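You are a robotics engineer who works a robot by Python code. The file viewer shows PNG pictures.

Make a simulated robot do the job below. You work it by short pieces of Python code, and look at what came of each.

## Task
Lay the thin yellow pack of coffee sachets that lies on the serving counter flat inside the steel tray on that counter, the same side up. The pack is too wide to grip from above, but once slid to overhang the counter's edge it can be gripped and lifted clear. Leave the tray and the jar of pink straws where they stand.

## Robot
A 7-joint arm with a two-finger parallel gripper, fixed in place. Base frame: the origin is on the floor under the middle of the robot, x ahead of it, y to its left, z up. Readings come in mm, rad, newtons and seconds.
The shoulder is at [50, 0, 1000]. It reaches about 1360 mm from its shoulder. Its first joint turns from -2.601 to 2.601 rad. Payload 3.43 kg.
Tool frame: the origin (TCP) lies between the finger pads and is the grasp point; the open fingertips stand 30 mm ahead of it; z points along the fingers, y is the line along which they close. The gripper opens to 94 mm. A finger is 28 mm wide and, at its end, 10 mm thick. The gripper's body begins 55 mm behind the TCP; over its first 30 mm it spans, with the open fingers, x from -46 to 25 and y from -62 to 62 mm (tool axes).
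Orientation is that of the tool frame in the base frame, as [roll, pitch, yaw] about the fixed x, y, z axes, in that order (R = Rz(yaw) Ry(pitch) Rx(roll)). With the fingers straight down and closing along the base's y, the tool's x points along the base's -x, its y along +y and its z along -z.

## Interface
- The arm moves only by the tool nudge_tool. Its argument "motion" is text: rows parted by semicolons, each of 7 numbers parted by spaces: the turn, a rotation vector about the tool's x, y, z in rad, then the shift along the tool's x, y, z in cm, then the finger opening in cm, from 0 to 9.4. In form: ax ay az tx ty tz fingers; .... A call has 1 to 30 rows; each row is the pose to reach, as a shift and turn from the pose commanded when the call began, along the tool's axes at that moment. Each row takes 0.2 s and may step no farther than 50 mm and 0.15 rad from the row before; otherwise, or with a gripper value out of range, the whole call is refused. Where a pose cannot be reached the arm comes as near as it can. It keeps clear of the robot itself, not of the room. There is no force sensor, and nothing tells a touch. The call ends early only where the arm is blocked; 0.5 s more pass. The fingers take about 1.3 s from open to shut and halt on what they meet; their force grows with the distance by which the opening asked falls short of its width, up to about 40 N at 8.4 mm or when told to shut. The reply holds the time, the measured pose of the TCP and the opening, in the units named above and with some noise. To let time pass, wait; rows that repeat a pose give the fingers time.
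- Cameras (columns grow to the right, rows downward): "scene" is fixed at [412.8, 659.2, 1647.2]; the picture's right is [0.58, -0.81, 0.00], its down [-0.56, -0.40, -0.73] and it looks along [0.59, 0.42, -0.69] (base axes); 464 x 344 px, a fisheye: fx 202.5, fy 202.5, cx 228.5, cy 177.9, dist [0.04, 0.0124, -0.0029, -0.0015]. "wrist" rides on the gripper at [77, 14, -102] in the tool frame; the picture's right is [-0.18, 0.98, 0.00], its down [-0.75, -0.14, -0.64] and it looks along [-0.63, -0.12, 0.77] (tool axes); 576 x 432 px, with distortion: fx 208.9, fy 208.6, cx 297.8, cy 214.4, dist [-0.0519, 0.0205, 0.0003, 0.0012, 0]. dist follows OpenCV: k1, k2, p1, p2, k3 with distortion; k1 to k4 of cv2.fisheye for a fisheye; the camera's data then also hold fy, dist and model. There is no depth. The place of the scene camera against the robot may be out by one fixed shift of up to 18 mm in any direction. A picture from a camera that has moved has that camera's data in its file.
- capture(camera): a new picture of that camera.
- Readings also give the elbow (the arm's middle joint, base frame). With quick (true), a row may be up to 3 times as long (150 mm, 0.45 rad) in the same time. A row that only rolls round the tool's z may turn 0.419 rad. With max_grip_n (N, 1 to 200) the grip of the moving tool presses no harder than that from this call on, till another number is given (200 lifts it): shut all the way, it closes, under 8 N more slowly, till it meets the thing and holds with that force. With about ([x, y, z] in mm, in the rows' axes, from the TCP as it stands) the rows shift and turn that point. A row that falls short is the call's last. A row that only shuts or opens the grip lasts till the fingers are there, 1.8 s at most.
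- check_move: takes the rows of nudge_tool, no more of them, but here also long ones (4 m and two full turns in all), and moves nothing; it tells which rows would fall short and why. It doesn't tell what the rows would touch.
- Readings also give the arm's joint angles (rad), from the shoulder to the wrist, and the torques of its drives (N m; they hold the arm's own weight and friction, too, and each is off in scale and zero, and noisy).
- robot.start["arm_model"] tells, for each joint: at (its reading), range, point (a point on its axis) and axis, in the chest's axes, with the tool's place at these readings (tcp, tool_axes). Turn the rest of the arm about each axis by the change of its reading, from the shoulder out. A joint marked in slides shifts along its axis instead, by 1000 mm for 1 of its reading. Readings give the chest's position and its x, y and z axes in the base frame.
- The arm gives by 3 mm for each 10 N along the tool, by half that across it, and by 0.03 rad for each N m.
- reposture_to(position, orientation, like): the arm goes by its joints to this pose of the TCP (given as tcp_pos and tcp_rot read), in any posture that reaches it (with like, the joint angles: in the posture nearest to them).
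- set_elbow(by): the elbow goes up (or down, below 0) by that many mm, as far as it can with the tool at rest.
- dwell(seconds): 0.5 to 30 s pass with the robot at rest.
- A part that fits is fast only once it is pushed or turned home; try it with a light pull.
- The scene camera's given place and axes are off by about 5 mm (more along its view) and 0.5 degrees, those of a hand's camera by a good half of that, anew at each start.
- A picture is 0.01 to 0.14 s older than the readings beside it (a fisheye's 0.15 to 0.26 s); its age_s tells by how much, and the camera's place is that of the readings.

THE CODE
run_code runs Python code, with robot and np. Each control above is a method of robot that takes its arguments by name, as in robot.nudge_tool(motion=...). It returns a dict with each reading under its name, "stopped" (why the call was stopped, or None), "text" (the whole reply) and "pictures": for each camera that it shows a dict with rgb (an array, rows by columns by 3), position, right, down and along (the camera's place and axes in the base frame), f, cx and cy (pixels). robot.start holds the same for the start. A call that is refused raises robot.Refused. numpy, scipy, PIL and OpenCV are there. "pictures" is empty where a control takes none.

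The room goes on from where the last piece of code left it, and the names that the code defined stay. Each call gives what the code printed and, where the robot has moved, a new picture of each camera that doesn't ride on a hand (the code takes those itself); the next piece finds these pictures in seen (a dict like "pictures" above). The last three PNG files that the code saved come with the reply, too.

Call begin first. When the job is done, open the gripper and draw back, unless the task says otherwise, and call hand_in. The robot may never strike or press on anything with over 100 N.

Request:
begin()

```text
The code runs in /workdir/runs/start0.
t: 0.0
tcp_pos: [973.6, 169.9, 1151.0]
tcp_rot: [3.141, -0.002, -3.142]
opening: 93.9
joint angles: [-0.182, 1.929, 0.223, 0.279, 0.0, -1.929, 0.182]
joint torques: [0.64, 32.69, 13.37, 11.45, -0.17, 0.62, 0.23]
elbow: [881.9, 153.2, 1316.8]
chest position: [0.0, -0.2, 1001.0]
chest axes: [[1.0, 0.0, 0.0], [0.0, 1.0, 0.0], [0.0, 0.0, 1.0]]
at 0 s; pictures: scene
```

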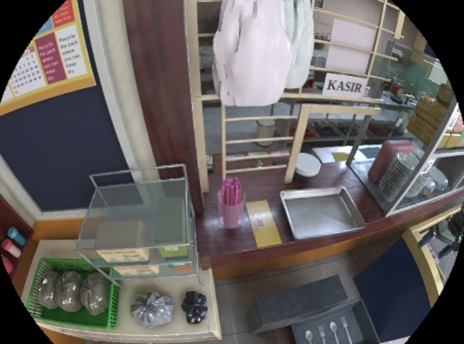

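```python
import cv2, json
from PIL import Image
s=robot.start
print({k:v for k,v in s.items() if k not in('pictures',)})
for k,p in s['pictures'].items():
    print(k,{a:b for a,b in p.items() if a!='rgb'})
r=robot.capture(camera='wrist')
print(r['text'])
p=r['pictures']['wrist'];print({a:b for a,b in p.items() if a!='rgb'})
Image.fromarray(p['rgb']).resize((1152,864),Image.LANCZOS).save('w0.png')
Image.fromarray(s['pictures']['scene']['rgb']).resize((464*3,344*3),Image.LANCZOS).save('s0.png')
```

```text
{'stopped': None, 'text': 't: 0.0\ntcp_pos: [973.6, 169.9, 1151.0]\ntcp_rot: [3.141, -0.002, -3.142]\nopening: 93.9\njoint angles: [-0.182, 1.929, 0.223, 0.279, 0.0, -1.929, 0.182]\njoint torques: [0.64, 32.69, 13.37, 11.45, -0.17, 0.62, 0.23]\nelbow: [881.9, 153.2, 1316.8]\nchest position: [0.0, -0.2, 1001.0]\nchest axes: [[1.0, 0.0, 0.0], [0.0, 1.0, 0.0], [0.0, 0.0, 1.0]]', 't': 0.0, 'tcp_pos': [973.6, 169.9, 1151.0], 'tcp_rot': [3.141, -0.002, -3.142], 'opening': 93.9, 'joint angles': [-0.182, 1.929, 0.223, 0.279, 0.0, -1.929, 0.182], 'joint torques': [0.64, 32.69, 13.37, 11.45, -0.17, 0.62, 0.23], 'elbow': [881.9, 153.2, 1316.8], 'chest position': [0.0, -0.2, 1001.0], 'chest axes': [[1.0, 0.0, 0.0], [0.0, 1.0, 0.0], [0.0, 0.0, 1.0]], 'arm_model': {'at': [-0.18169, 1.92841, 0.22288, 0.27908, 0.0, -1.92841, 0.18151], 'range': [[-2.56563, 2.56563], [0.66323, 2.40855], [0.0, 0.33161], [0.0, 0.33161], [-2.86234, 2.86234], [-2.00713, 2.00713], [-3.00197, 3.00197]], 'point': [[50.0, 0.0, -130.0], [50.0, 0.0, 0.0], [605.4, 102.0, 211.0], [881.1, 152.6, 315.8], [881.1, 152.6, 315.8], [973.2, 169.5, 350.8], [973.2, 169.5, 285.8]], 'axis': [[0.0, 0.0, -1.0], [0.1806, -0.9836, 0.0], [0.9213, 0.1692, 0.3501], [0.9213, 0.1692, 0.3501], [0.9213, 0.1692, 0.3501], [0.1806, -0.9836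, 0.0], [0.0, -0.0001, -1.0]], 'slides': [False, False, True, True, False, False, False], 'tcp': [973.2, 169.5, 150.8], 'tool_axes': [[-1.0, 0.0, 0.0], [0.0, 1.0, -0.0001], [0.0, -0.0001, -1.0]]}}
scene {'position': array([ 412.8,  659.2, 1647.2]), 'right': array([ 0.581 , -0.8139,  0.    ]), 'down': array([-0.5577, -0.3982, -0.7283]), 'along': array([ 0.5927,  0.4231, -0.6853]), 'f': 202.5, 'cx': 228.5, 'cy': 177.9, 'fy': 202.5, 'dist': array([ 0.04  ,  0.0124, -0.0029, -0.0015]), 'model': 'fisheye', 'age_s': 0.195}
wrist {'position': array([ 895.7,  183.6, 1253.2]), 'right': array([ 1.852e-01,  9.827e-01, -8.000e-04]), 'down': array([ 0.7536, -0.1416,  0.6419]), 'along': array([ 0.6307, -0.1194, -0.7668]), 'f': 208.9, 'cx': 297.8, 'cy': 214.4, 'fy': 208.6, 'dist': array([-0.0519,  0.0205,  0.0003,  0.0012,  0.    ]), 'model': 'radial', 'age_s': 0.111}
taken
{'position': array([ 895.7,  183.6, 1253.2]), 'right': array([ 1.852e-01,  9.827e-01, -8.000e-04]), 'down': array([ 0.7536, -0.1416,  0.6419]), 'along': array([ 0.6307, -0.1194, -0.7668]), 'f': 208.9, 'cx': 297.8, 'cy': 214.4, 'fy': 208.6, 'dist': array([-0.0519,  0.0205,  0.0003,  0.0012,  0.    ]), 'model': 'radial', 'age_s': 0.111}
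at 0 s; pictures: w0.png, s0.png
```

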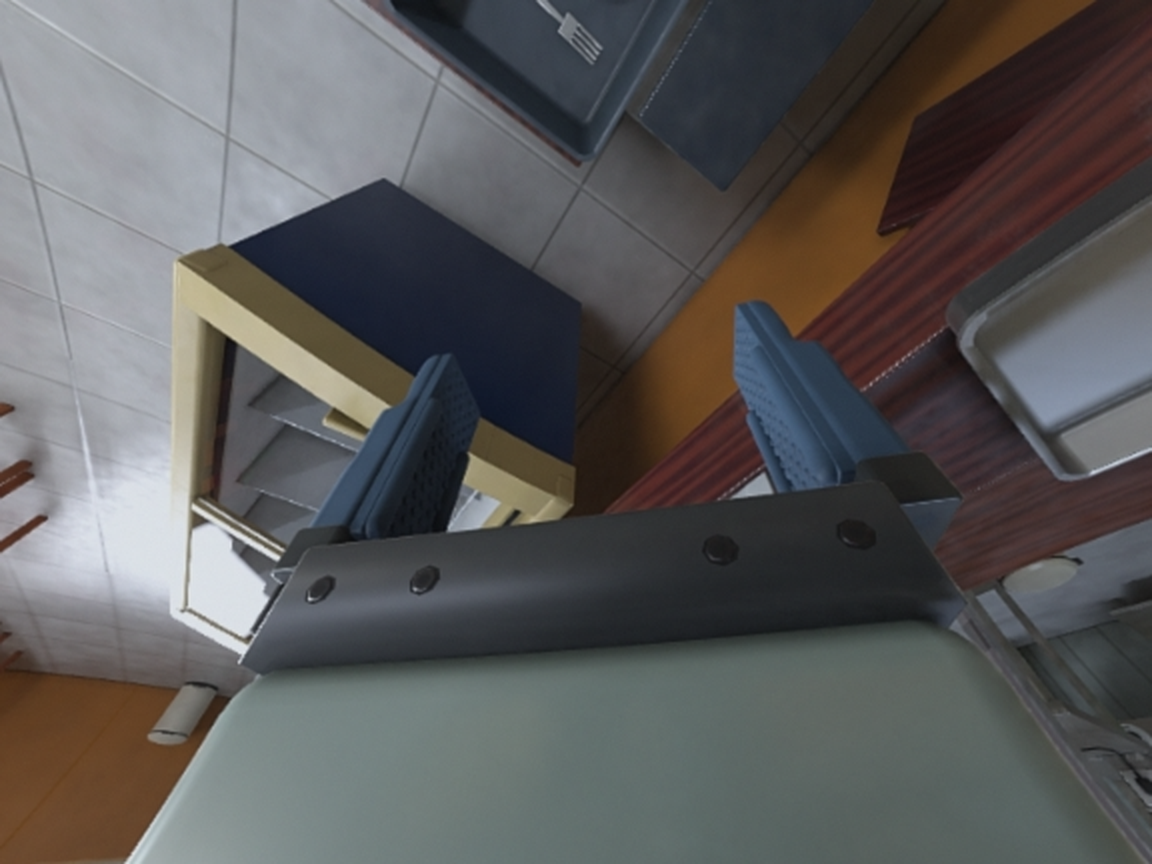

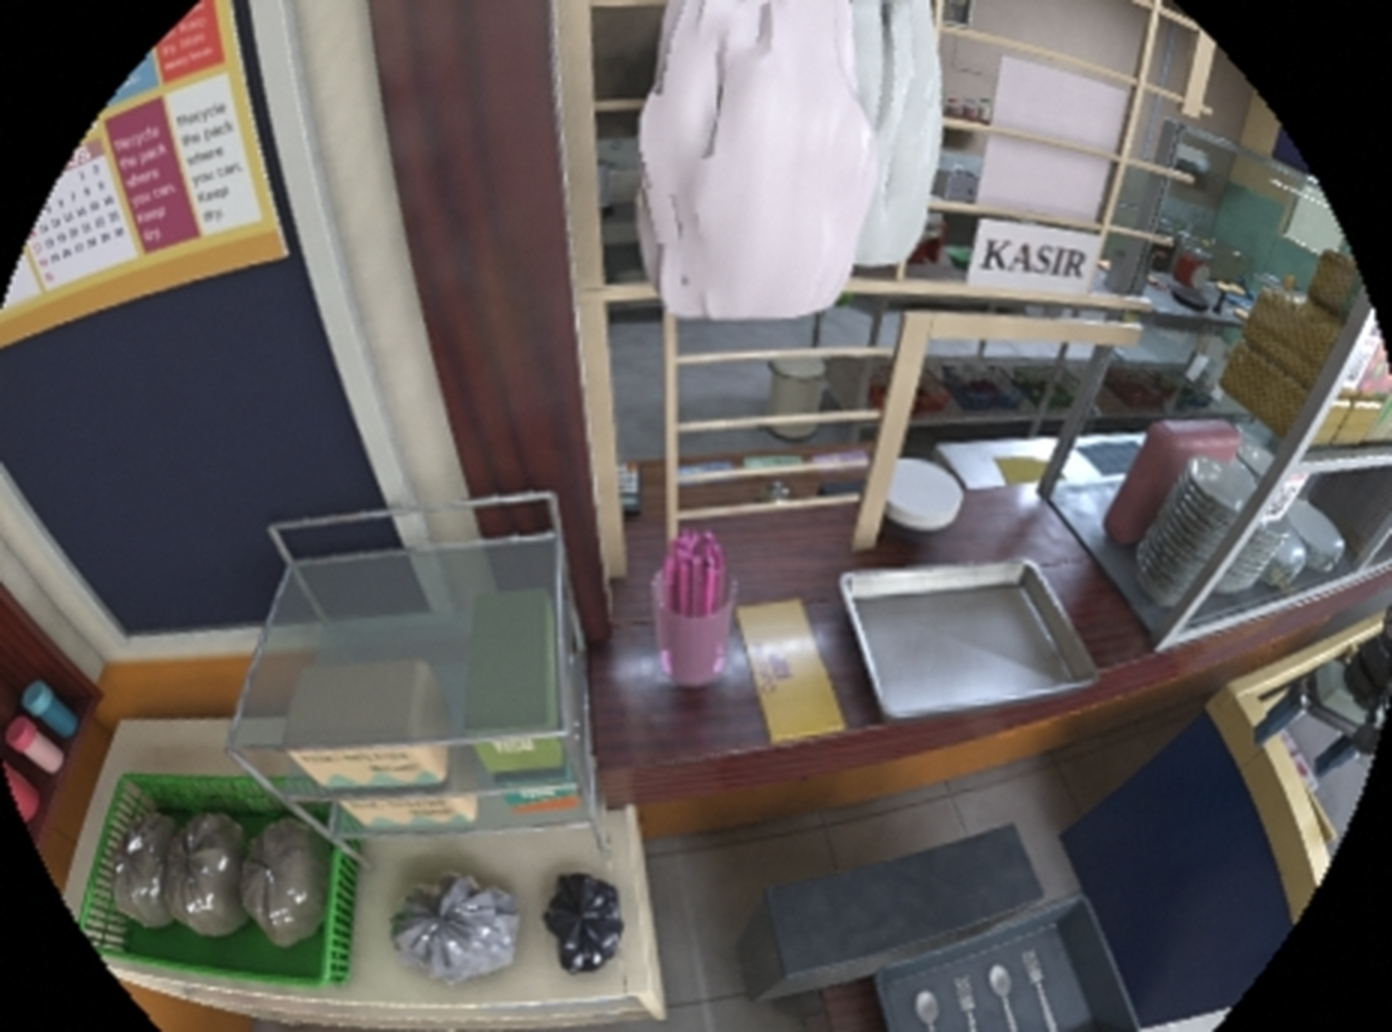

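```python
from scipy.spatial.transform import Rotation as Rot
def ray(p,u,v):
    K=np.array([[p['f'],0,p['cx']],[0,p.get('fy',p['f']),p['cy']],[0,0,1.]])
    pt=np.array([[[u,v]]],float)
    if p.get('model')=='fisheye': n=cv2.fisheye.undistortPoints(pt,K,np.array(p['dist'],float))[0,0]
    else: n=cv2.undistortPointsIter(pt,K,np.array(p['dist'],float),None,None,(3,100,1e-9))[0,0]
    d=n[0]*np.array(p['right'])+n[1]*np.array(p['down'])+np.array(p['along'])
    return np.array(p['position'],float),d/np.linalg.norm(d)
def proj(p,X):
    X=np.atleast_2d(np.array(X,float))-p['position']
    c=np.stack([X@p['right'],X@p['down'],X@p['along']],1)
    K=np.array([[p['f'],0,p['cx']],[0,p.get('fy',p['f']),p['cy']],[0,0,1.]])
    if p.get('model')=='fisheye': o=cv2.fisheye.projectPoints(c[None],np.zeros(3),np.zeros(3),K,np.array(p['dist'],float))[0][0]
    else: o=cv2.projectPoints(c,np.zeros(3),np.zeros(3),K,np.array(p['dist'],float))[0][:,0]
    return o
def onz(p,u,v,z):
    o,d=ray(p,u,v); return o+d*(z-o[2])/d[2]
def tri(obs):
    A=np.zeros((3,3));b=np.zeros(3);rs=[]
    for p,u,v in obs:
        o,d=ray(p,u,v);M=np.eye(3)-np.outer(d,d);A+=M;b+=M@o;rs.append((o,M))
    X=np.linalg.solve(A,b)
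    return X,[round(np.linalg.norm(M@(X-o)),1) for o,M in rs]
np.set_printoptions(precision=3,suppress=True,linewidth=160)
S0=s['pictures']['scene'];W0=p
def px(u,v,k): return ((u+.5)/k-.5,(v+.5)/k-.5)
print(tri([(S0,*px(1098,680,3)),(W0,*px(950,315,2))]))
print(tri([(S0,*px(1032,560,3)),(W0,*px(1062,478,2))]))
def crop(p,u0,v0,u1,v1,k,name):
    im=Image.fromarray(p['rgb'][v0:v1,u0:u1]).resize(((u1-u0)*k,(v1-v0)*k),Image.BICUBIC); im.save(name)
crop(S0,190,150,400,280,6,'c.png')
for z in (900,950,1000):
    print(z)
    for n,(u,v) in dict(pk_fl=(738,606),pk_fr=(800,600),pk_nr=(847,730),pk_nl=(772,740),jar=(692,665),tr_fl=(840,572),tr_nl=(890,720),tr_nr=(1098,680),tr_fr=(1032,560),e1=(600,770),e2=(1150,665)).items():
        print(n,onz(S0,*px(u,v,3),z))
```

```text
(array([1067.924,  407.805,  986.852]), [np.float64(8.5), np.float64(8.5)])
(array([1254.954,  562.375,  992.613]), [np.float64(4.2), np.float64(4.2)])
900
pk_fl [971.183 956.267 900.   ]
pk_fr [1040.11   879.592  900.   ]
pk_nr [866.211 708.666 900.   ]
pk_nl [795.04  789.188 900.   ]
jar [835.067 950.633 900.   ]
tr_fl [1136.097  851.737  900.   ]
tr_nl [914.444 662.239 900.   ]
tr_nr [1167.337  374.719  900.   ]
tr_fr [1381.915  548.013  900.   ]
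e1 [624.474 950.359 900.   ]
e2 [1256.157  281.244  900.   ]
950
pk_fl [933.818 936.389 950.   ]
pk_fr [998.132 864.844 950.   ]
pk_nr [835.87  705.356 950.   ]
pk_nl [769.462 780.49  950.   ]
jar [806.81  931.131 950.   ]
tr_fl [1087.696  838.853  950.   ]
tr_nl [880.875 662.036 950.   ]
tr_nr [1116.846  393.755  950.   ]
tr_fr [1317.065  555.454  950.   ]
e1 [610.309 930.876 950.   ]
e2 [1199.722  306.535  950.   ]
1000
pk_fl [ 896.453  916.51  1000.   ]
pk_fr [ 956.155  850.096 1000.   ]
pk_nr [ 805.53   702.046 1000.   ]
pk_nl [ 743.883  771.791 1000.   ]
jar [ 778.554  911.63  1000.   ]
tr_fl [1039.296  825.97  1000.   ]
tr_nl [ 847.307  661.833 1000.   ]
tr_nr [1066.355  412.792 1000.   ]
tr_fr [1252.215  562.894 1000.   ]
e1 [ 596.145  911.392 1000.   ]
e2 [1143.288  331.827 1000.   ]
at 0 s; pictures: c.png
```

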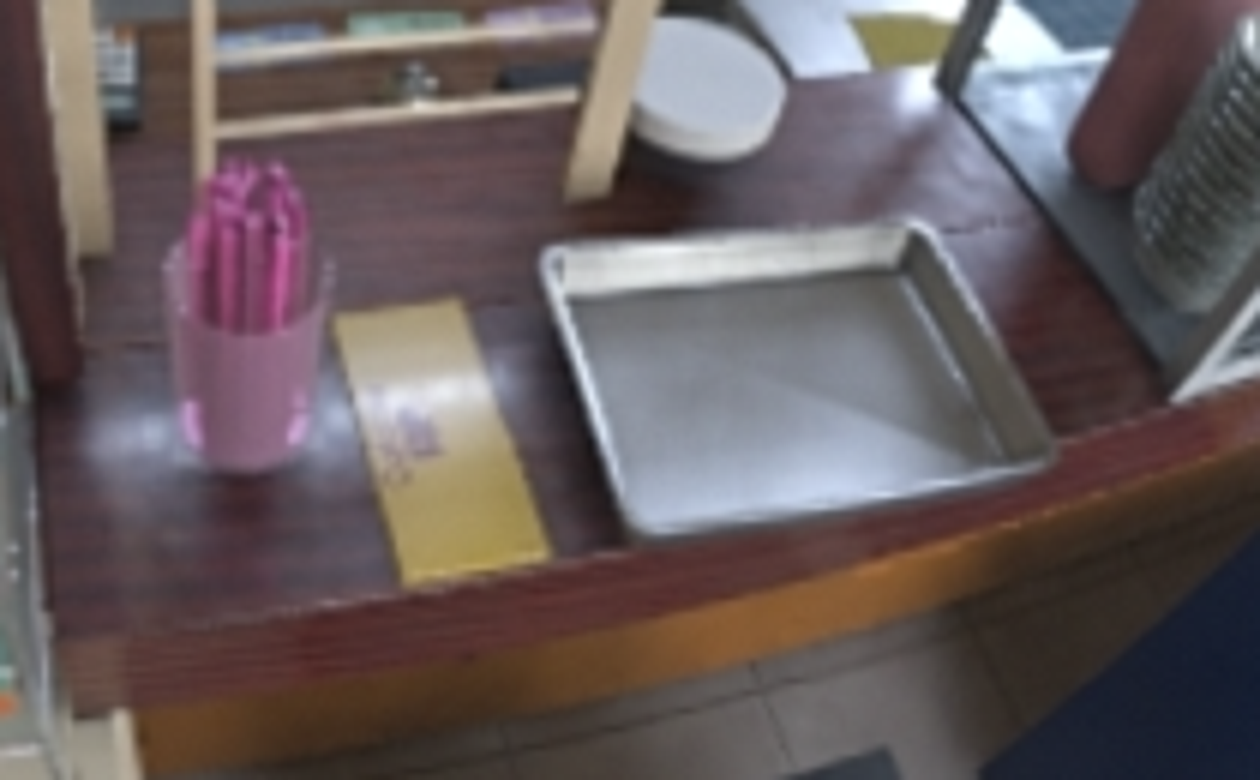

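```python
from scipy.spatial.transform import Slerp
cmdP=np.array([973.4,169.7,1151.0]);cmdR=np.diag([-1.,1,-1]);cmdG=9.4
def RofR(r): return Rot.from_euler('xyz',r['tcp_rot']).as_matrix()
def rows_for(wps,step=40,astep=0.12,g0=None):
    P0,R0=cmdP.copy(),cmdR.copy();P,R,G=P0,R0,cmdG;rows=[]
    for w in wps:
        Pn=np.array(w[0],float);Rn=w[1] if len(w)>1 and w[1] is not None else R;Gn=w[2] if len(w)>2 and w[2] is not None else G
        rv=Rot.from_matrix(R.T@Rn).as_rotvec()
        k=max(1,int(np.ceil(np.linalg.norm(Pn-P)/step)),int(np.ceil(np.linalg.norm(rv)/astep)))
        for i in range(1,k+1):
            a=i/k;Pi=P+(Pn-P)*a;Ri=R@Rot.from_rotvec(rv*a).as_matrix()
            rows.append((Pi,Ri,G+(Gn-G)*a))
        P,R,G=Pn,Rn,Gn
    return rows
def txt(rows):
    return '; '.join(' '.join('%.5f'%x for x in [*Rot.from_matrix(cmdR.T@R).as_rotvec(),*(cmdR.T@(P-cmdP)/10),G]) for P,R,G in rows)
last=None
def go(wps,step=40,astep=0.12,verbose=True,**kw):
    global cmdP,cmdR,cmdG,last
    rows=rows_for(wps,step,astep)
    while rows:
        ch,rows=rows[:30],rows[30:]
        r=robot.nudge_tool(motion=txt(ch),**kw);last=r
        cmdP,cmdR,cmdG=ch[-1][0].copy(),ch[-1][1].copy(),ch[-1][2]
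        if r['stopped']:
            print('STOPPED',r['text']);break
    if verbose: rep(r)
    return r
def rep(r):
    print('t',r['t'],'pos',r['tcp_pos'],'err',np.array(r['tcp_pos'])-cmdP,'rerr',Rot.from_matrix(RofR(r)@cmdR.T).as_rotvec(),'open',r['opening'],'\n  q',r['joint angles'],'tau',r['joint torques'])
def chk(wps):
    rows=rows_for(wps,150,0.4)
    print(robot.check_move(motion=txt(rows))['text'])
def mkR(z,x):
    z=np.array(z,float);z/=np.linalg.norm(z);x=np.array(x,float);x=x-z*(x@z);x/=np.linalg.norm(x)
    return np.stack([x,np.cross(z,x),z],1)
def wcap(name,k=2):
    r=robot.capture(camera='wrist');p=r['pictures']['wrist']
    Image.fromarray(p['rgb']).resize((576*k,432*k),Image.BICUBIC).save(name);return p
n=np.array([0.73,0.683,0]);n/=np.linalg.norm(n);t=np.array([n[1],-n[0],0]);Z=np.array([0,0,1.])
# look at surroundings
for nm,(u,v) in dict(bag_l=(668,315),bag_r=(830,312),sign=(1030,290),lintel=(915,320)).items():
    o,d=ray(S0,*px(u,v,3))
    for dep in (250,350):
        lam=((np.array([800,740,0])@n+dep)-o@n)/(d@n);print(nm,dep,o+lam*d)
Rlook=mkR(-Z*np.cos(.35)-n*np.sin(.35)*-1*-1,-n)
Rlook=mkR(-Z,-n)
chk([([900,400,1230],Rlook),([900,680,1230],Rlook)])
```

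```text
bag_l 250 [ 882.453 1017.794 1400.824]
bag_l 350 [ 962.333 1078.784 1358.92 ]
bag_r 250 [1001.946  890.078 1398.76 ]
bag_r 350 [1102.15   929.347 1356.504]
sign 250 [1175.392  704.697 1435.447]
sign 350 [1305.096  712.435 1399.431]
lintel 250 [1073.599  813.494 1390.067]
lintel 350 [1185.99   839.737 1346.333]
would fall short: row 1, 2, 3, 4 (row 1: the arm would meet the robot's body; short by 40.0 mm and 0.122 rad; no clear posture reaches the last pose from here; it does with the tool turned by [0.349, -0.384, 0.0] rad about the base axes)
at 0 s; pictures: scene
```

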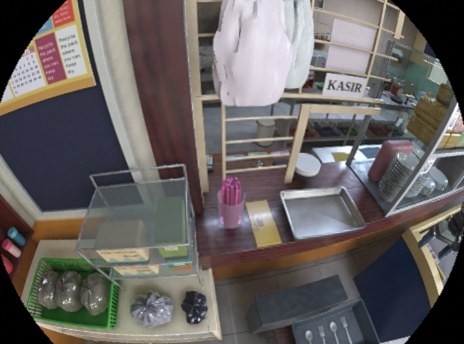

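```python
def Rtilt(a,xs=-1):  # tool z leans inward by a from straight down; camera on near side (xs=-1) or far side
    z=-Z*np.cos(a)+n*np.sin(a); return mkR(z,xs*(n*np.cos(a)+Z*np.sin(a)))
for a in (0,0.2,0.4):
  for zz in (1150,1100):
    print(a,zz); chk([([900,400,1150],Rtilt(a)),([880,680,zz],Rtilt(a))])
AM=s['arm_model']
def fk(q):
    T=np.eye(4);pts=[]
    for i in range(7):
        ax=np.array(AM['axis'][i]);ax=ax/np.linalg.norm(ax);pt=np.array(AM['point'][i]);d=q[i]-AM['at'][i]
        M=np.eye(4)
        if AM['slides'][i]: M[:3,3]=ax*d*1000
        else:
            R=Rot.from_rotvec(ax*d).as_matrix();M[:3,:3]=R;M[:3,3]=pt-R@pt
        T=T@M;pts.append((T@np.r_[pt,1])[:3]+[0,0,1000.5])
    return (T@np.r_[AM['tcp'],1])[:3]+[0,0,1000.5],T[:3,:3]@np.array(AM['tool_axes']).T,pts
print(fk(s['joint angles']))
```

```text
0 1150
every row is in reach
0 1100
every row is in reach
0.2 1150
every row is in reach
0.2 1100
every row is in reach
0.4 1150
every row is in reach
0.4 1100
every row is in reach
(array([ 972.981,  169.755, 1151.868]), array([[-1.,  0.,  0.],
       [ 0.,  1., -0.],
       [-0., -0., -1.]]), [array([ 50. ,   0. , 870.5]), array([  50. ,    0. , 1000.5]), array([ 605.356,  102.17 , 1211.875]), array([ 880.906,  152.831, 1316.813]), array([ 880.906,  152.831, 1316.813]), array([ 972.981,  169.755, 1351.868]), array([ 972.981,  169.755, 1286.868])])
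at 0 s; pictures: scene
```

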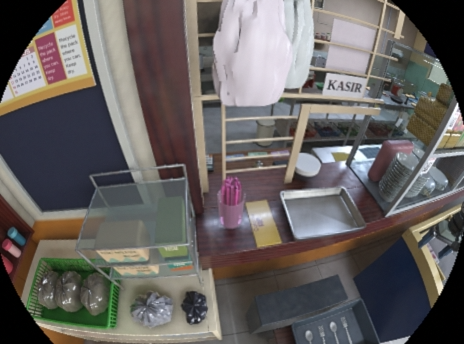

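```python
go([([900,400,1150],Rtilt(0.0))])
W1=wcap('w1.png')
go([([900,600,1150],Rtilt(0.0))])
W2=wcap('w2.png')
```

```text
t 1.9 pos [899.0, 400.2, 1150.7] err [-1.   0.2  0.7] rerr [-0.003  0.003  0.   ] open 93.9 
  q [-0.44, 1.929, 0.225, 0.278, -0.002, -1.93, -0.312] tau [0.89, 32.45, 13.28, 11.58, -0.16, 0.46, 0.16]
t 3.4 pos [900.7, 599.6, 1148.2] err [ 0.7 -0.4 -1.8] rerr [-0.     0.003 -0.001] open 93.9 
  q [-0.614, 1.894, 0.274, 0.325, 0.002, -1.897, -0.138] tau [0.91, 36.82, 10.94, 10.13, -0.08, 0.7, 0.2]
at 3 s; pictures: scene, w1.png, w2.png
```

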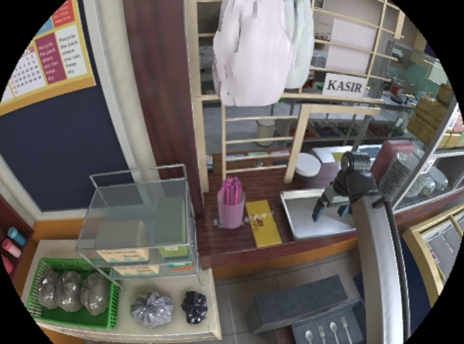

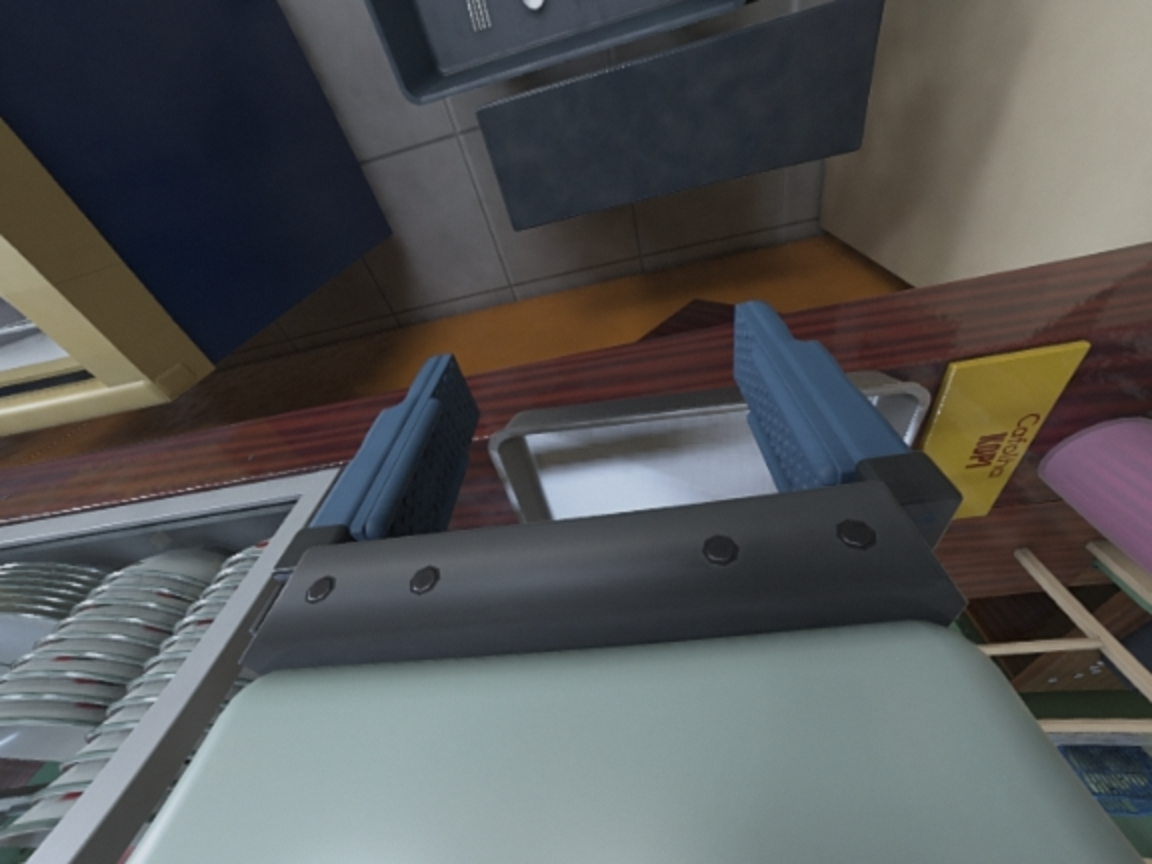

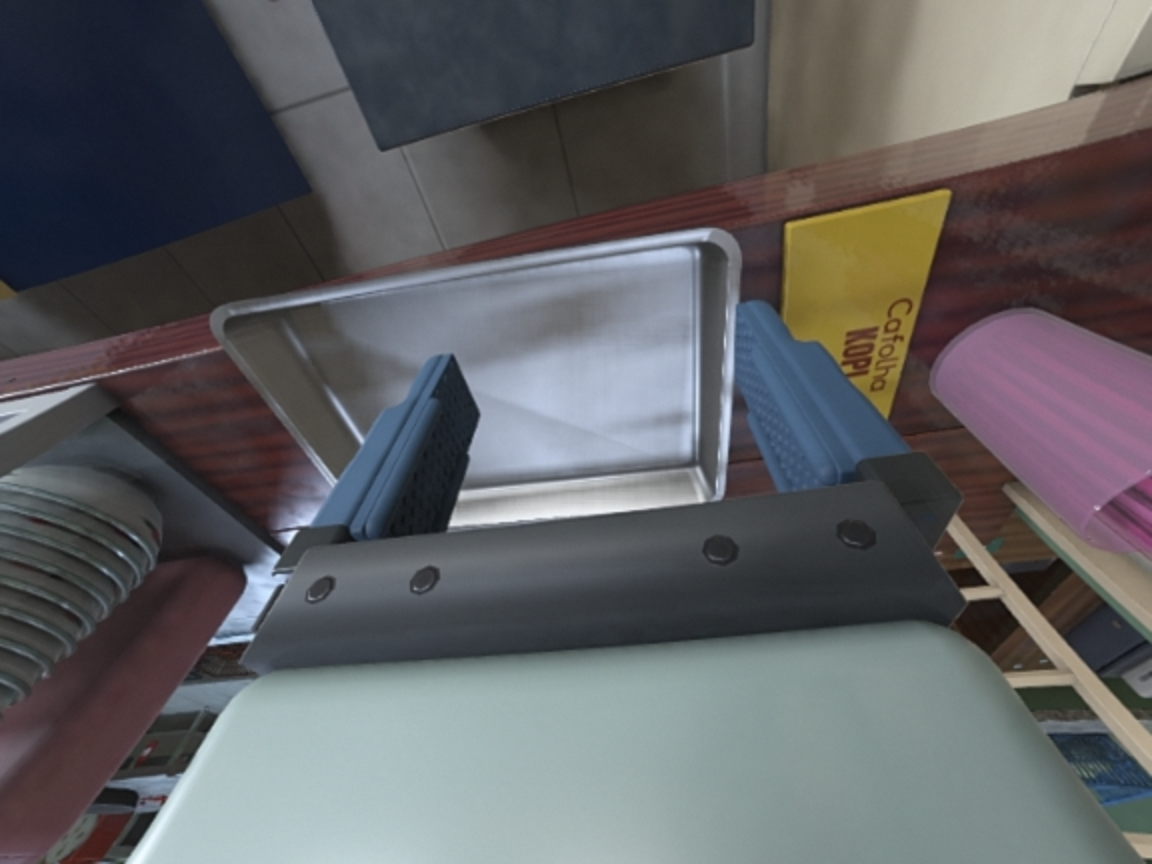

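```python
go([([900,640,1150],Rtilt(0.35),0.0)])
W3=wcap('w3.png')
go([([830,700,1130],Rtilt(0.5),0.0)])
W4=wcap('w4.png')
go([([740,620,1080],Rtilt(0.8),0.0)])
W5=wcap('w5.png')
```

```text
t 4.5 pos [899.3, 640.8, 1148.9] err [-0.7  0.8 -1.1] rerr [-0.002 -0.001  0.003] open 35.1 
  q [-0.639, 1.897, 0.251, 0.3, 0.038, -1.55, -0.108] tau [0.47, 35.74, 12.14, 10.89, -0.01, 0.88, 0.21]
t 5.9 pos [829.8, 700.9, 1129.0] err [-0.2  0.9 -1. ] rerr [ 0.002 -0.001  0.   ] open 0.2 
  q [-0.73, 1.88, 0.225, 0.274, 0.012, -1.377, -0.021] tau [1.01, 34.37, 12.12, 11.1, -0.26, 1.03, 0.22]
t 7.2 pos [740.6, 618.1, 1079.4] err [ 0.6 -1.9 -0.6] rerr [-0.004  0.002 -0.004] open 0.2 
  q [-0.726, 1.843, 0.134, 0.18, 0.019, -1.047, -0.026] tau [0.83, 28.7, 8.13, 8.18, -0.13, 1.38, 0.21]
at 7 s; pictures: scene, w3.png, w4.png, w5.png
```

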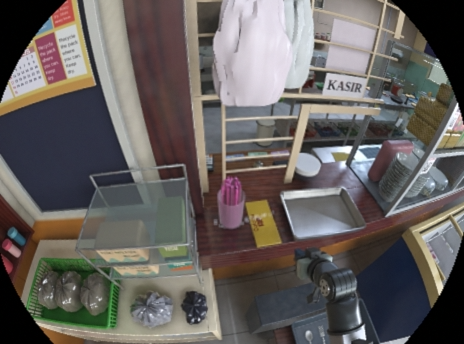

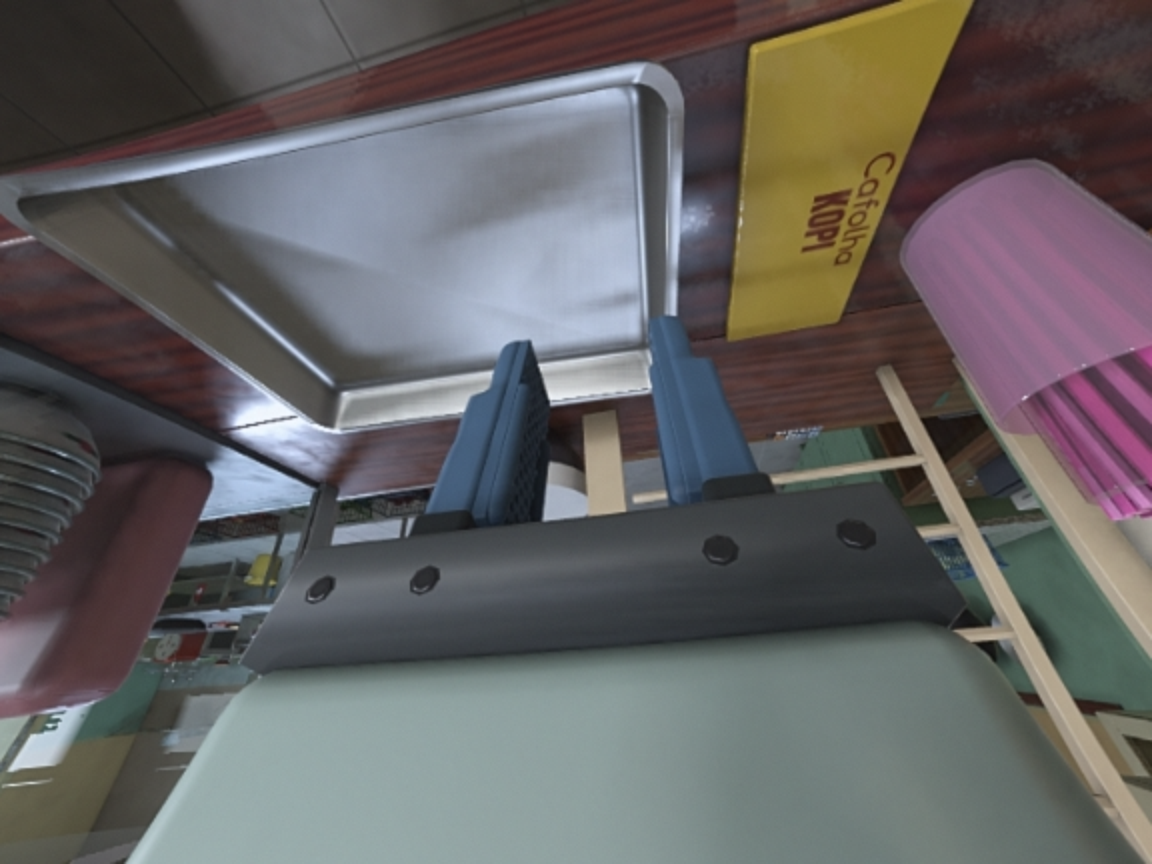

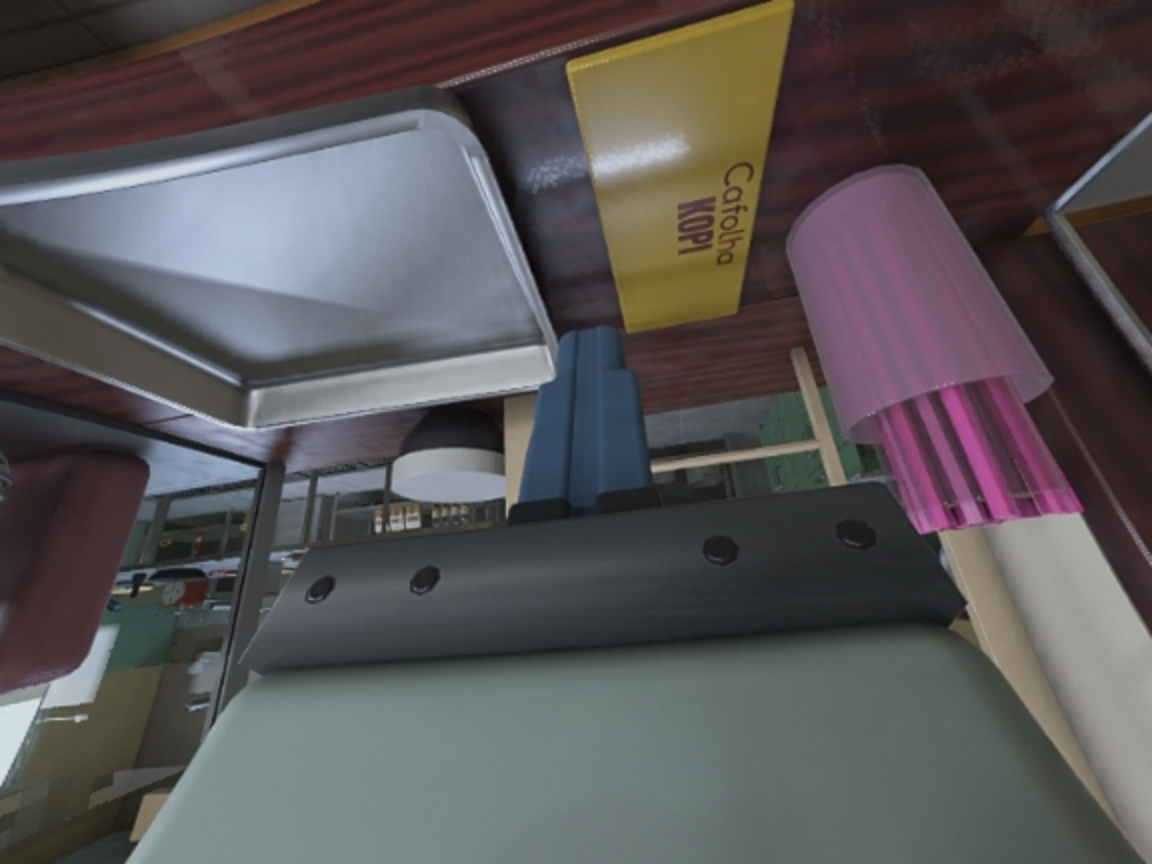

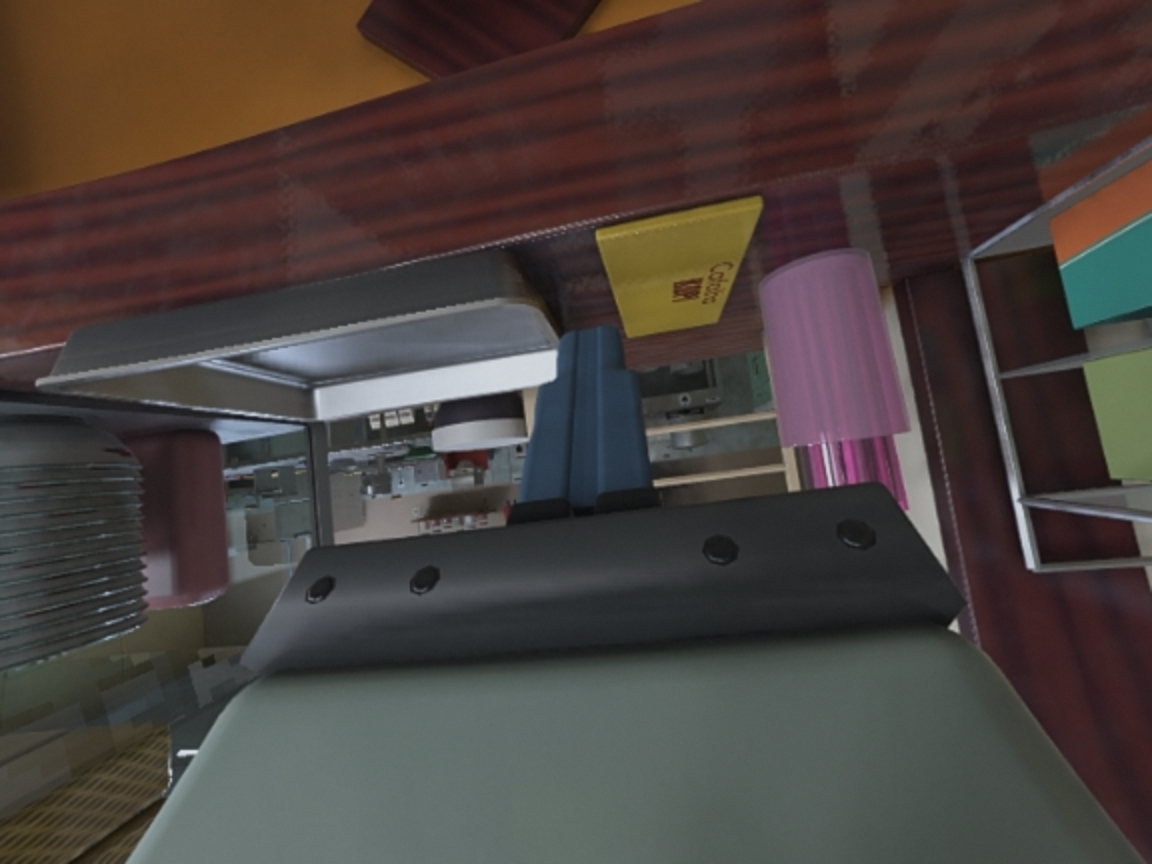

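```python
def P2(u,v): return px(u,v,2)
obs=dict(
 nr=[(W1,*P2(948,367)),(W2,*P2(786,226)),(W3,*P2(751,47)),(W4,*P2(568,72)),(W5,*P2(598,240))],
 nl=[(W1,*P2(1090,345)),(W2,*P2(951,192)),(W4,*P2(794,6)),(W5,*P2(763,204))],
 fr=[(W3,*P2(727,341)),(W4,*P2(627,333)),(W5,*P2(629,338))],
 fl=[(W1,*P2(988,514)),(W3,*P2(838,322)),(W4,*P2(737,313)),(W5,*P2(718,322))],
 tr_fr=[(W3,*P2(332,432)),(W4,*P2(247,428)),(W5,*P2(317,421))],
 tr_flo_fr=[(W3,*P2(336,388)),(W4,*P2(246,388)),(W5,*P2(312,386))],
 post=[(W1,*P2(1021,551)),(W3,*P2(884,367)),(W4,*P2(797,348))],
)
X={}
for k,o in obs.items():
    X[k],e=tri(o);print(k,X[k],'n,t',X[k]@n,X[k]@t,e)
def tiles(lst,name,h=14,k=12,cols=4):
    ims=[]
    for p,u,v in lst:
        u0,v0=int(round(u))-h,int(round(v))-h
        pad=np.pad(p['rgb'],((50,50),(50,50),(0,0)))
        a=cv2.resize(pad[v0+50:v0+50+2*h,u0+50:u0+50+2*h],None,fx=k,fy=k,interpolation=cv2.INTER_CUBIC)
        cv2.drawMarker(a,(int((u-u0+.5)*k),int((v-v0+.5)*k)),(0,255,255),cv2.MARKER_CROSS,14,1);ims.append(a)
    while len(ims)%cols: ims.append(np.zeros_like(ims[0]))
    Image.fromarray(np.vstack([np.hstack(ims[i:i+cols]) for i in range(0,len(ims),cols)])).save(name)
tiles(obs['nr']+obs['nl']+obs['fr']+obs['fl'],'t.png',k=10)
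```

```text
nr [825.757 700.271 956.47 ] n,t 1081.417974527914 52.81071165558018 [np.float64(1.0), np.float64(1.4), np.float64(2.1), np.float64(0.9), np.float64(0.2)]
nl [754.568 771.746 957.703] n,t 1078.2662554892663 -48.01926098876675 [np.float64(3.0), np.float64(1.6), np.float64(1.3), np.float64(2.7)]
fr [982.197 856.668 955.501] n,t 1302.506288022864 45.48678611271599 [np.float64(0.6), np.float64(0.4), np.float64(0.8)]
fl [908.093 923.975 959.371] n,t 1294.3781115947654 -54.29047858285009 [np.float64(4.1), np.float64(2.6), np.float64(0.4), np.float64(2.7)]
tr_fr [1244.932  561.048  995.29 ] n,t 1292.3909216181198 440.8578768921004 [np.float64(1.1), np.float64(1.4), np.float64(0.7)]
tr_flo_fr [1225.803  555.676  956.853] n,t 1274.7524027110564 431.71146735811607 [np.float64(1.7), np.float64(1.6), np.float64(3.1)]
post [ 921.541 1041.672  957.105] n,t 1384.6102181536912 -131.0476999618849 [np.float64(3.2), np.float64(2.5), np.float64(2.5)]
at 7 s; pictures: t.png
```

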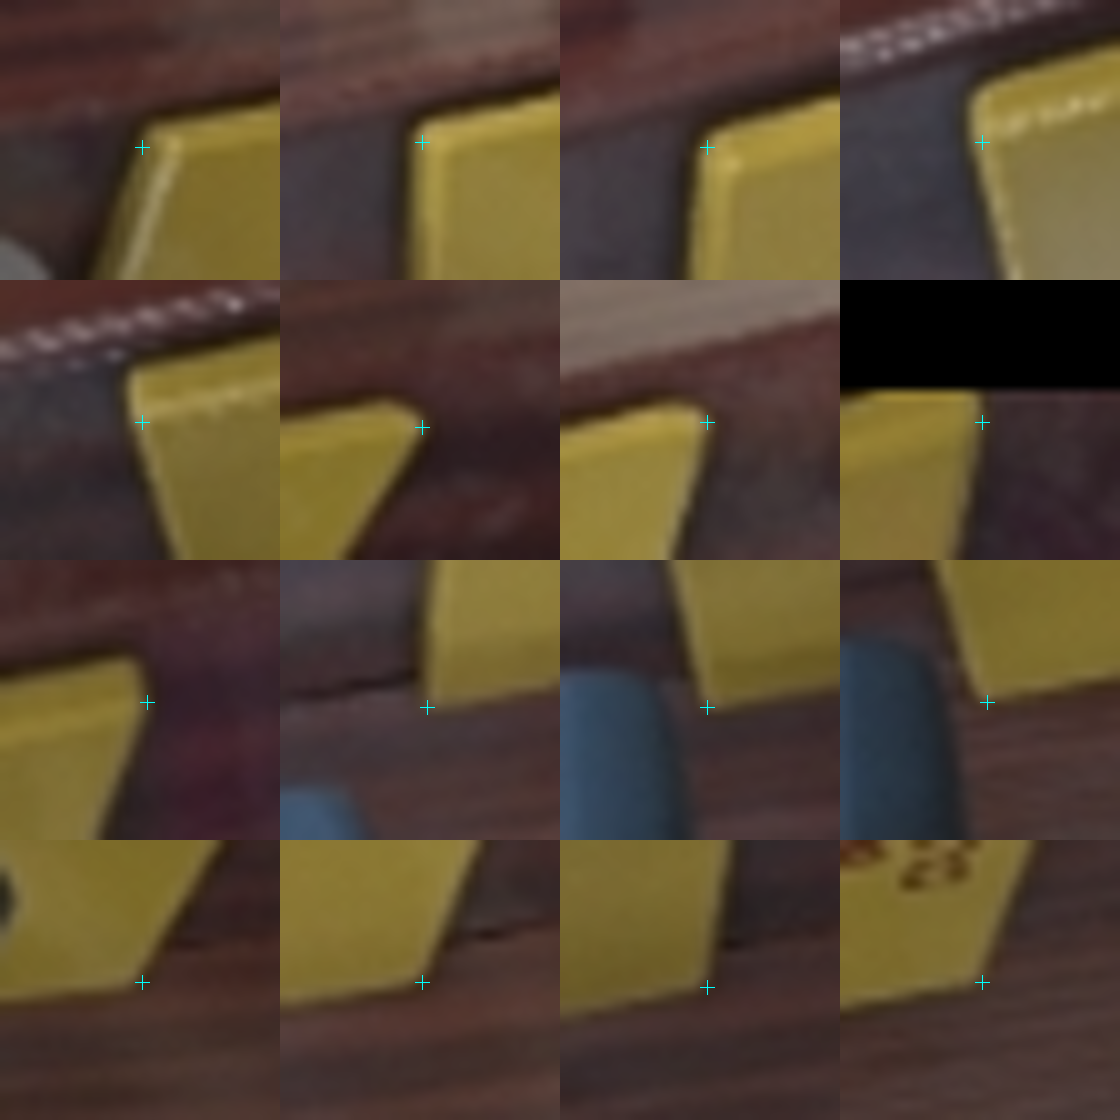

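```python
def C(a,b,z): return a*n+b*t+z*Z
def nt(X): X=np.array(X);return np.array([X@n,X@t,X[2]])
def ortho(p,z,n0=1000,n1=1400,t0=-200,t1=500,k=2,grid=50):
    tt,nn=np.meshgrid(np.arange(t0,t1,1/k),np.arange(n1,n0,-1/k))
    Xs=nn.reshape(-1,1)*n+tt.reshape(-1,1)*t+z*Z
    Xc=Xs-p['position'];c=np.stack([Xc@p['right'],Xc@p['down'],Xc@p['along']],1)
    if p.get('model')=='fisheye':
        r=np.hypot(c[:,0],c[:,1]);th=np.arctan2(r,c[:,2]);d=p['dist'];td=th*(1+d[0]*th**2+d[1]*th**4+d[2]*th**6+d[3]*th**8)
        x=c[:,0]/r*td;y=c[:,1]/r*td
    else:
        zc=np.maximum(c[:,2],1e-3);x0=c[:,0]/zc;y0=c[:,1]/zc;r2=x0**2+y0**2;d=p['dist'];f=1+d[0]*r2+d[1]*r2**2
        x=x0*f+2*d[2]*x0*y0+d[3]*(r2+2*x0**2);y=y0*f+d[2]*(r2+2*y0**2)+2*d[3]*x0*y0
    u=np.clip(x*p['f']+p['cx'],-99,999).reshape(nn.shape).astype('f4');v=np.clip(y*p['fy']+p['cy'],-99,999).reshape(nn.shape).astype('f4')
    im=cv2.remap(p['rgb'],u,v,cv2.INTER_CUBIC)
    ov=im.copy()
    for a in range(int(np.ceil(n0/grid))*grid,n1,grid):
        y=int((n1-a)*k);cv2.line(ov,(0,y),(im.shape[1],y),(0,255,255),1);cv2.putText(im,str(a),(2,y-2),0,.4,(0,255,255),1);cv2.putText(ov,str(a),(2,y-2),0,.4,(0,255,255),1)
    for b in range(int(np.ceil(t0/grid))*grid,t1,grid):
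        x=int((b-t0)*k);cv2.line(ov,(x,0),(x,im.shape[0]),(0,255,255),1);cv2.putText(im,str(b),(x+2,12),0,.4,(0,255,255),1);cv2.putText(ov,str(b),(x+2,12),0,.4,(0,255,255),1)
    return cv2.addWeighted(im,.65,ov,.35,0)
def sv(a,name): Image.fromarray(a).save(name)
sv(ortho(W2,950),'o1.png');sv(ortho(W4,950),'o2.png');sv(ortho(W2,995),'o3.png')
```

```text
at 7 s; pictures: o1.png, o2.png, o3.png
```

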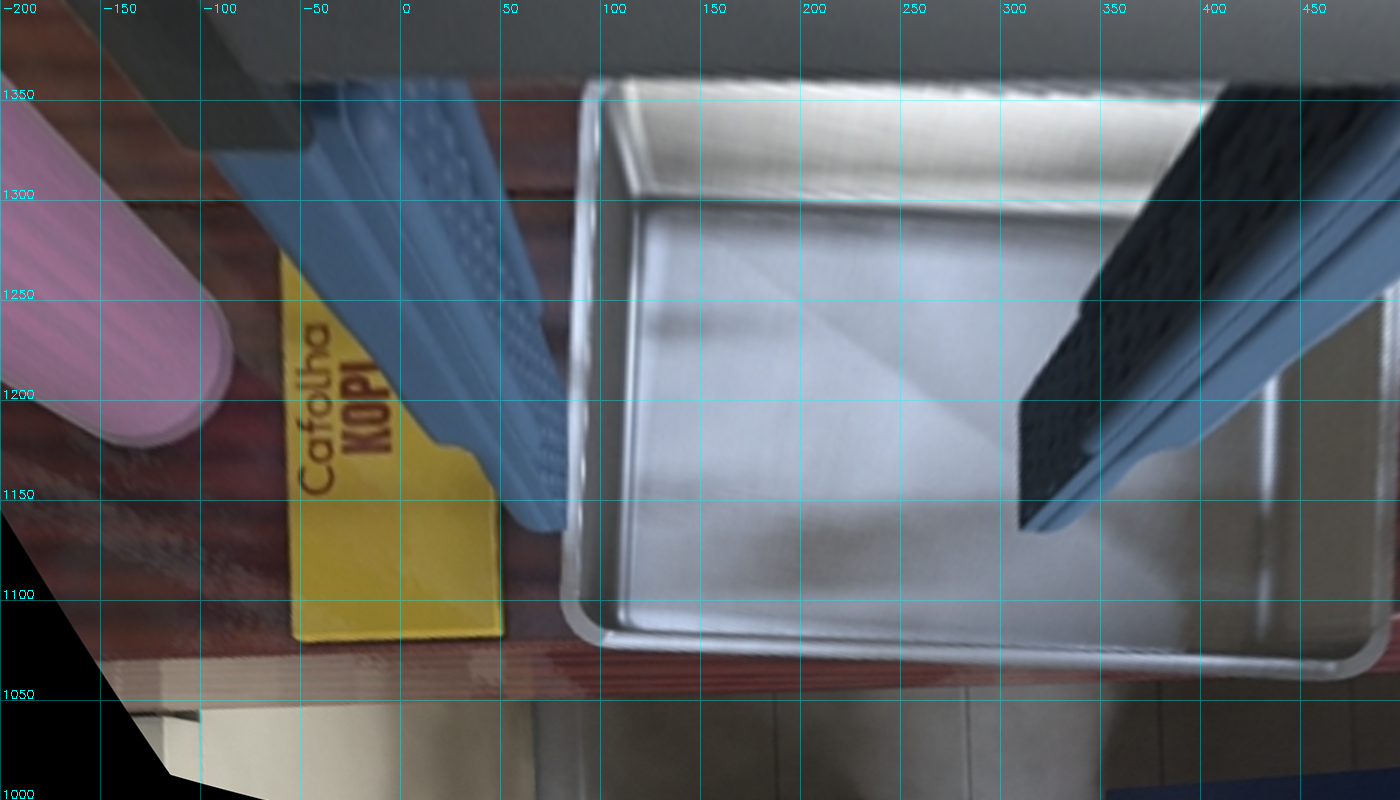

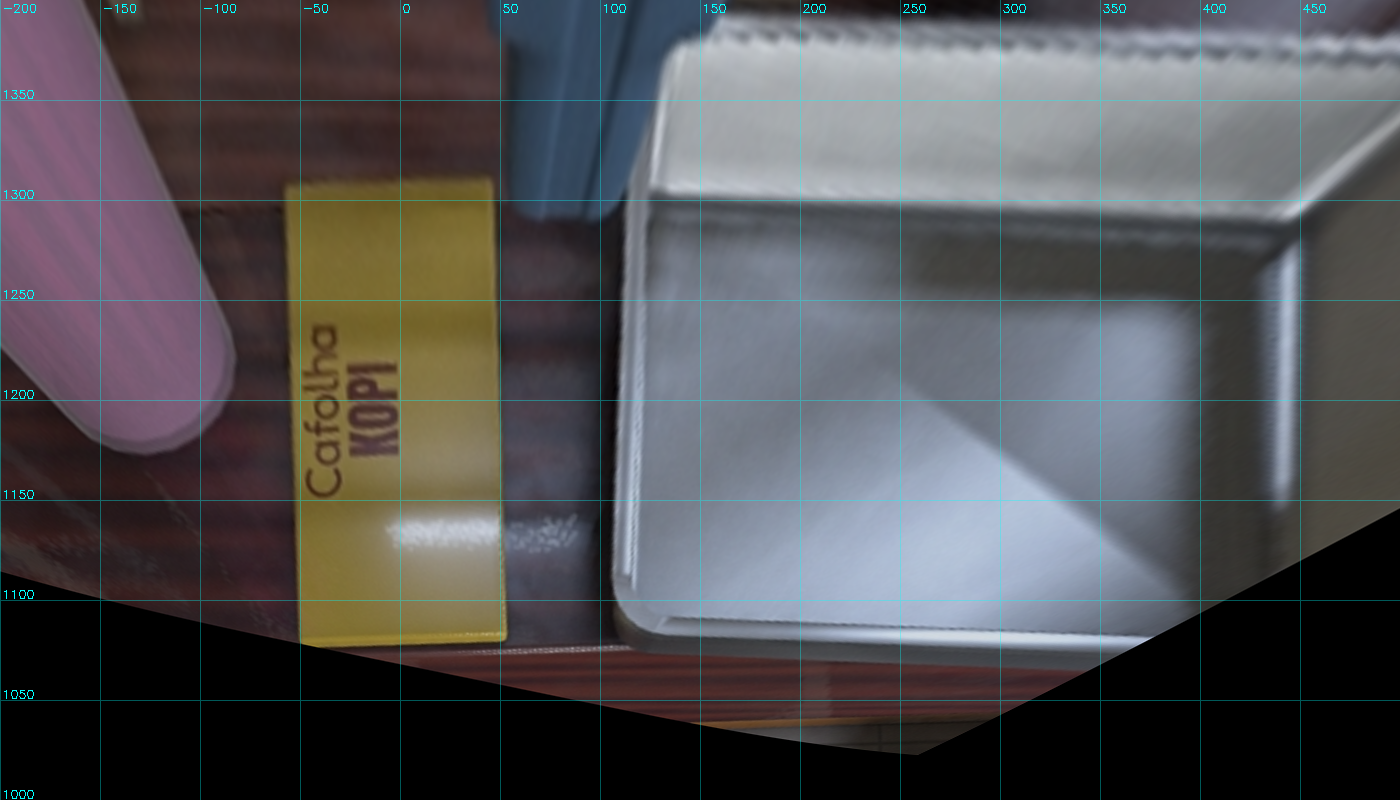

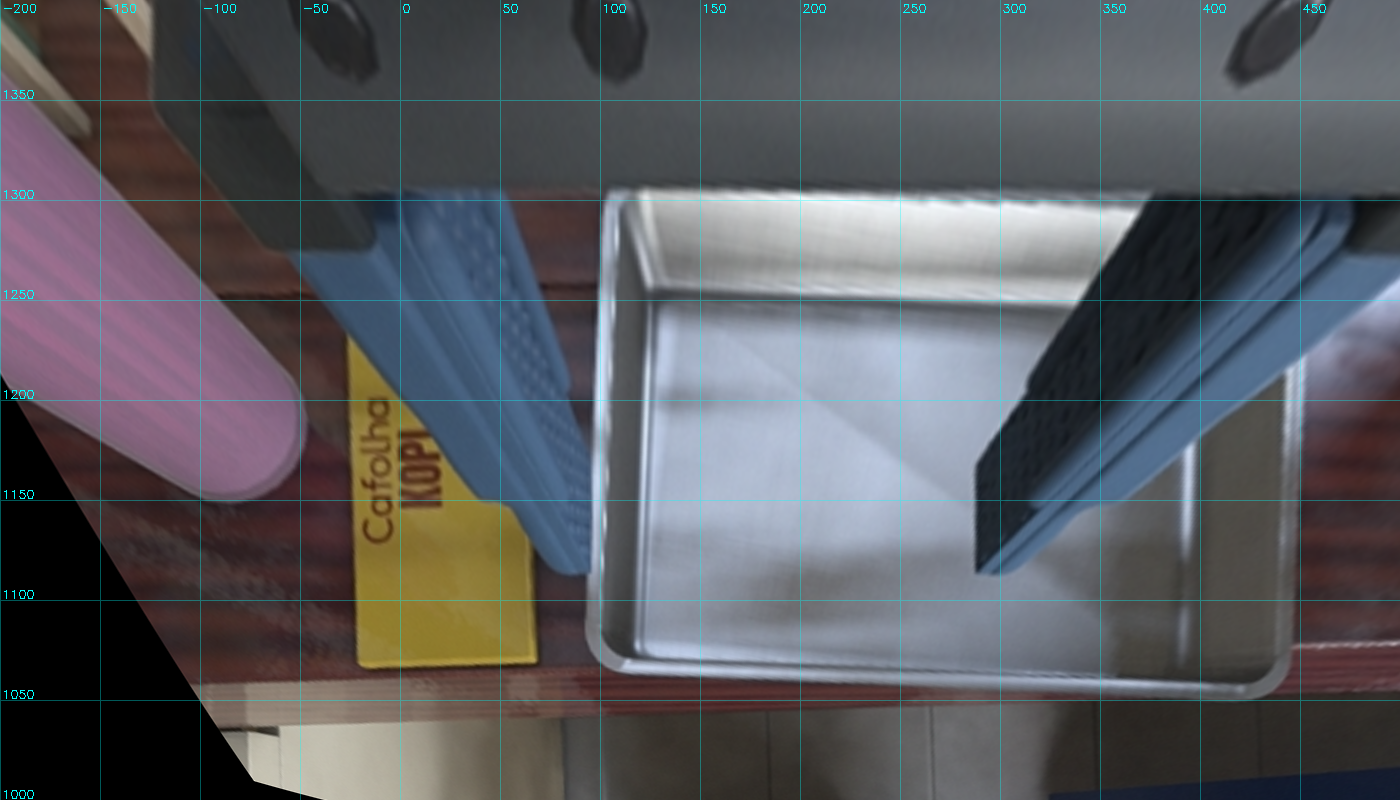

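```python
# jar: fit centre/radius/height of rim from silhouette end points
from scipy.optimize import least_squares
for z in (1080,1100,1120):
    print(z,[nt(onz(W,*P2(u,v),z)) for W,u,v in [(W4,852,440),(W4,1053,380),(W5,783,445),(W5,908,432)]])
a=tri([(W4,*P2(852,440)),(W5,*P2(783,445))]);print(nt(a[0]),a[1])
a=tri([(W4,*P2(1053,380)),(W5,*P2(908,432))]);print(nt(a[0]),a[1])
def Ryaw(b): return Rot.from_rotvec(-Z*b).as_matrix()   # b>0 turns to the right (toward +t)
A=0.3
def press_pose(nn,tt,zlow,b=0):
    R=Ryaw(b)@Rtilt(A); return C(nn,tt,zlow)-R@np.array([14,0,30.]),R
P,R=press_pose(1175,0,990,-0.023)
print(nt(P))
chk([(C(1080,10,1080),R),(P,R),press_pose(1175,0,950,-0.023),press_pose(1105,0,950,0.2)])
go([(C(1080,10,1080),R,4.5)])
W6=wcap('w6.png')
```

```text
1080 [array([1330.682, -131.182, 1080.   ]), array([1251.318, -227.915, 1080.   ]), array([-518.146,  449.576, 1080.   ]), array([  78.418,  476.578, 1080.   ])]
1100 [array([1258.682,  -97.1  , 1100.   ]), array([1195.05 , -174.659, 1100.   ]), array([1388.926, -128.124, 1100.   ]), array([1145.259, -139.153, 1100.   ])]
1120 [array([1186.683,  -63.017, 1120.   ]), array([1138.781, -121.402, 1120.   ]), array([3295.998, -705.824, 1120.   ]), array([2212.1  , -754.884, 1120.   ])]
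[1251.226  -89.906 1100.456] [np.float64(3.8), np.float64(3.8)]
[1186.606 -164.703 1102.028] [np.float64(1.9), np.float64(1.9)]
[1179.508   -0.104 1022.797]
every row is in reach
t 8.6 pos [794.8, 729.8, 1078.3] err [-0.673 -0.763 -1.7  ] rerr [-0.002 -0.004 -0.002] open 44.6 
  q [-0.777, 1.838, 0.237, 0.283, -0.003, -1.536, 0.0] tau [0.13, 34.53, 7.83, 7.71, -0.28, 0.75, 0.14]
at 9 s; pictures: scene, w6.png
```

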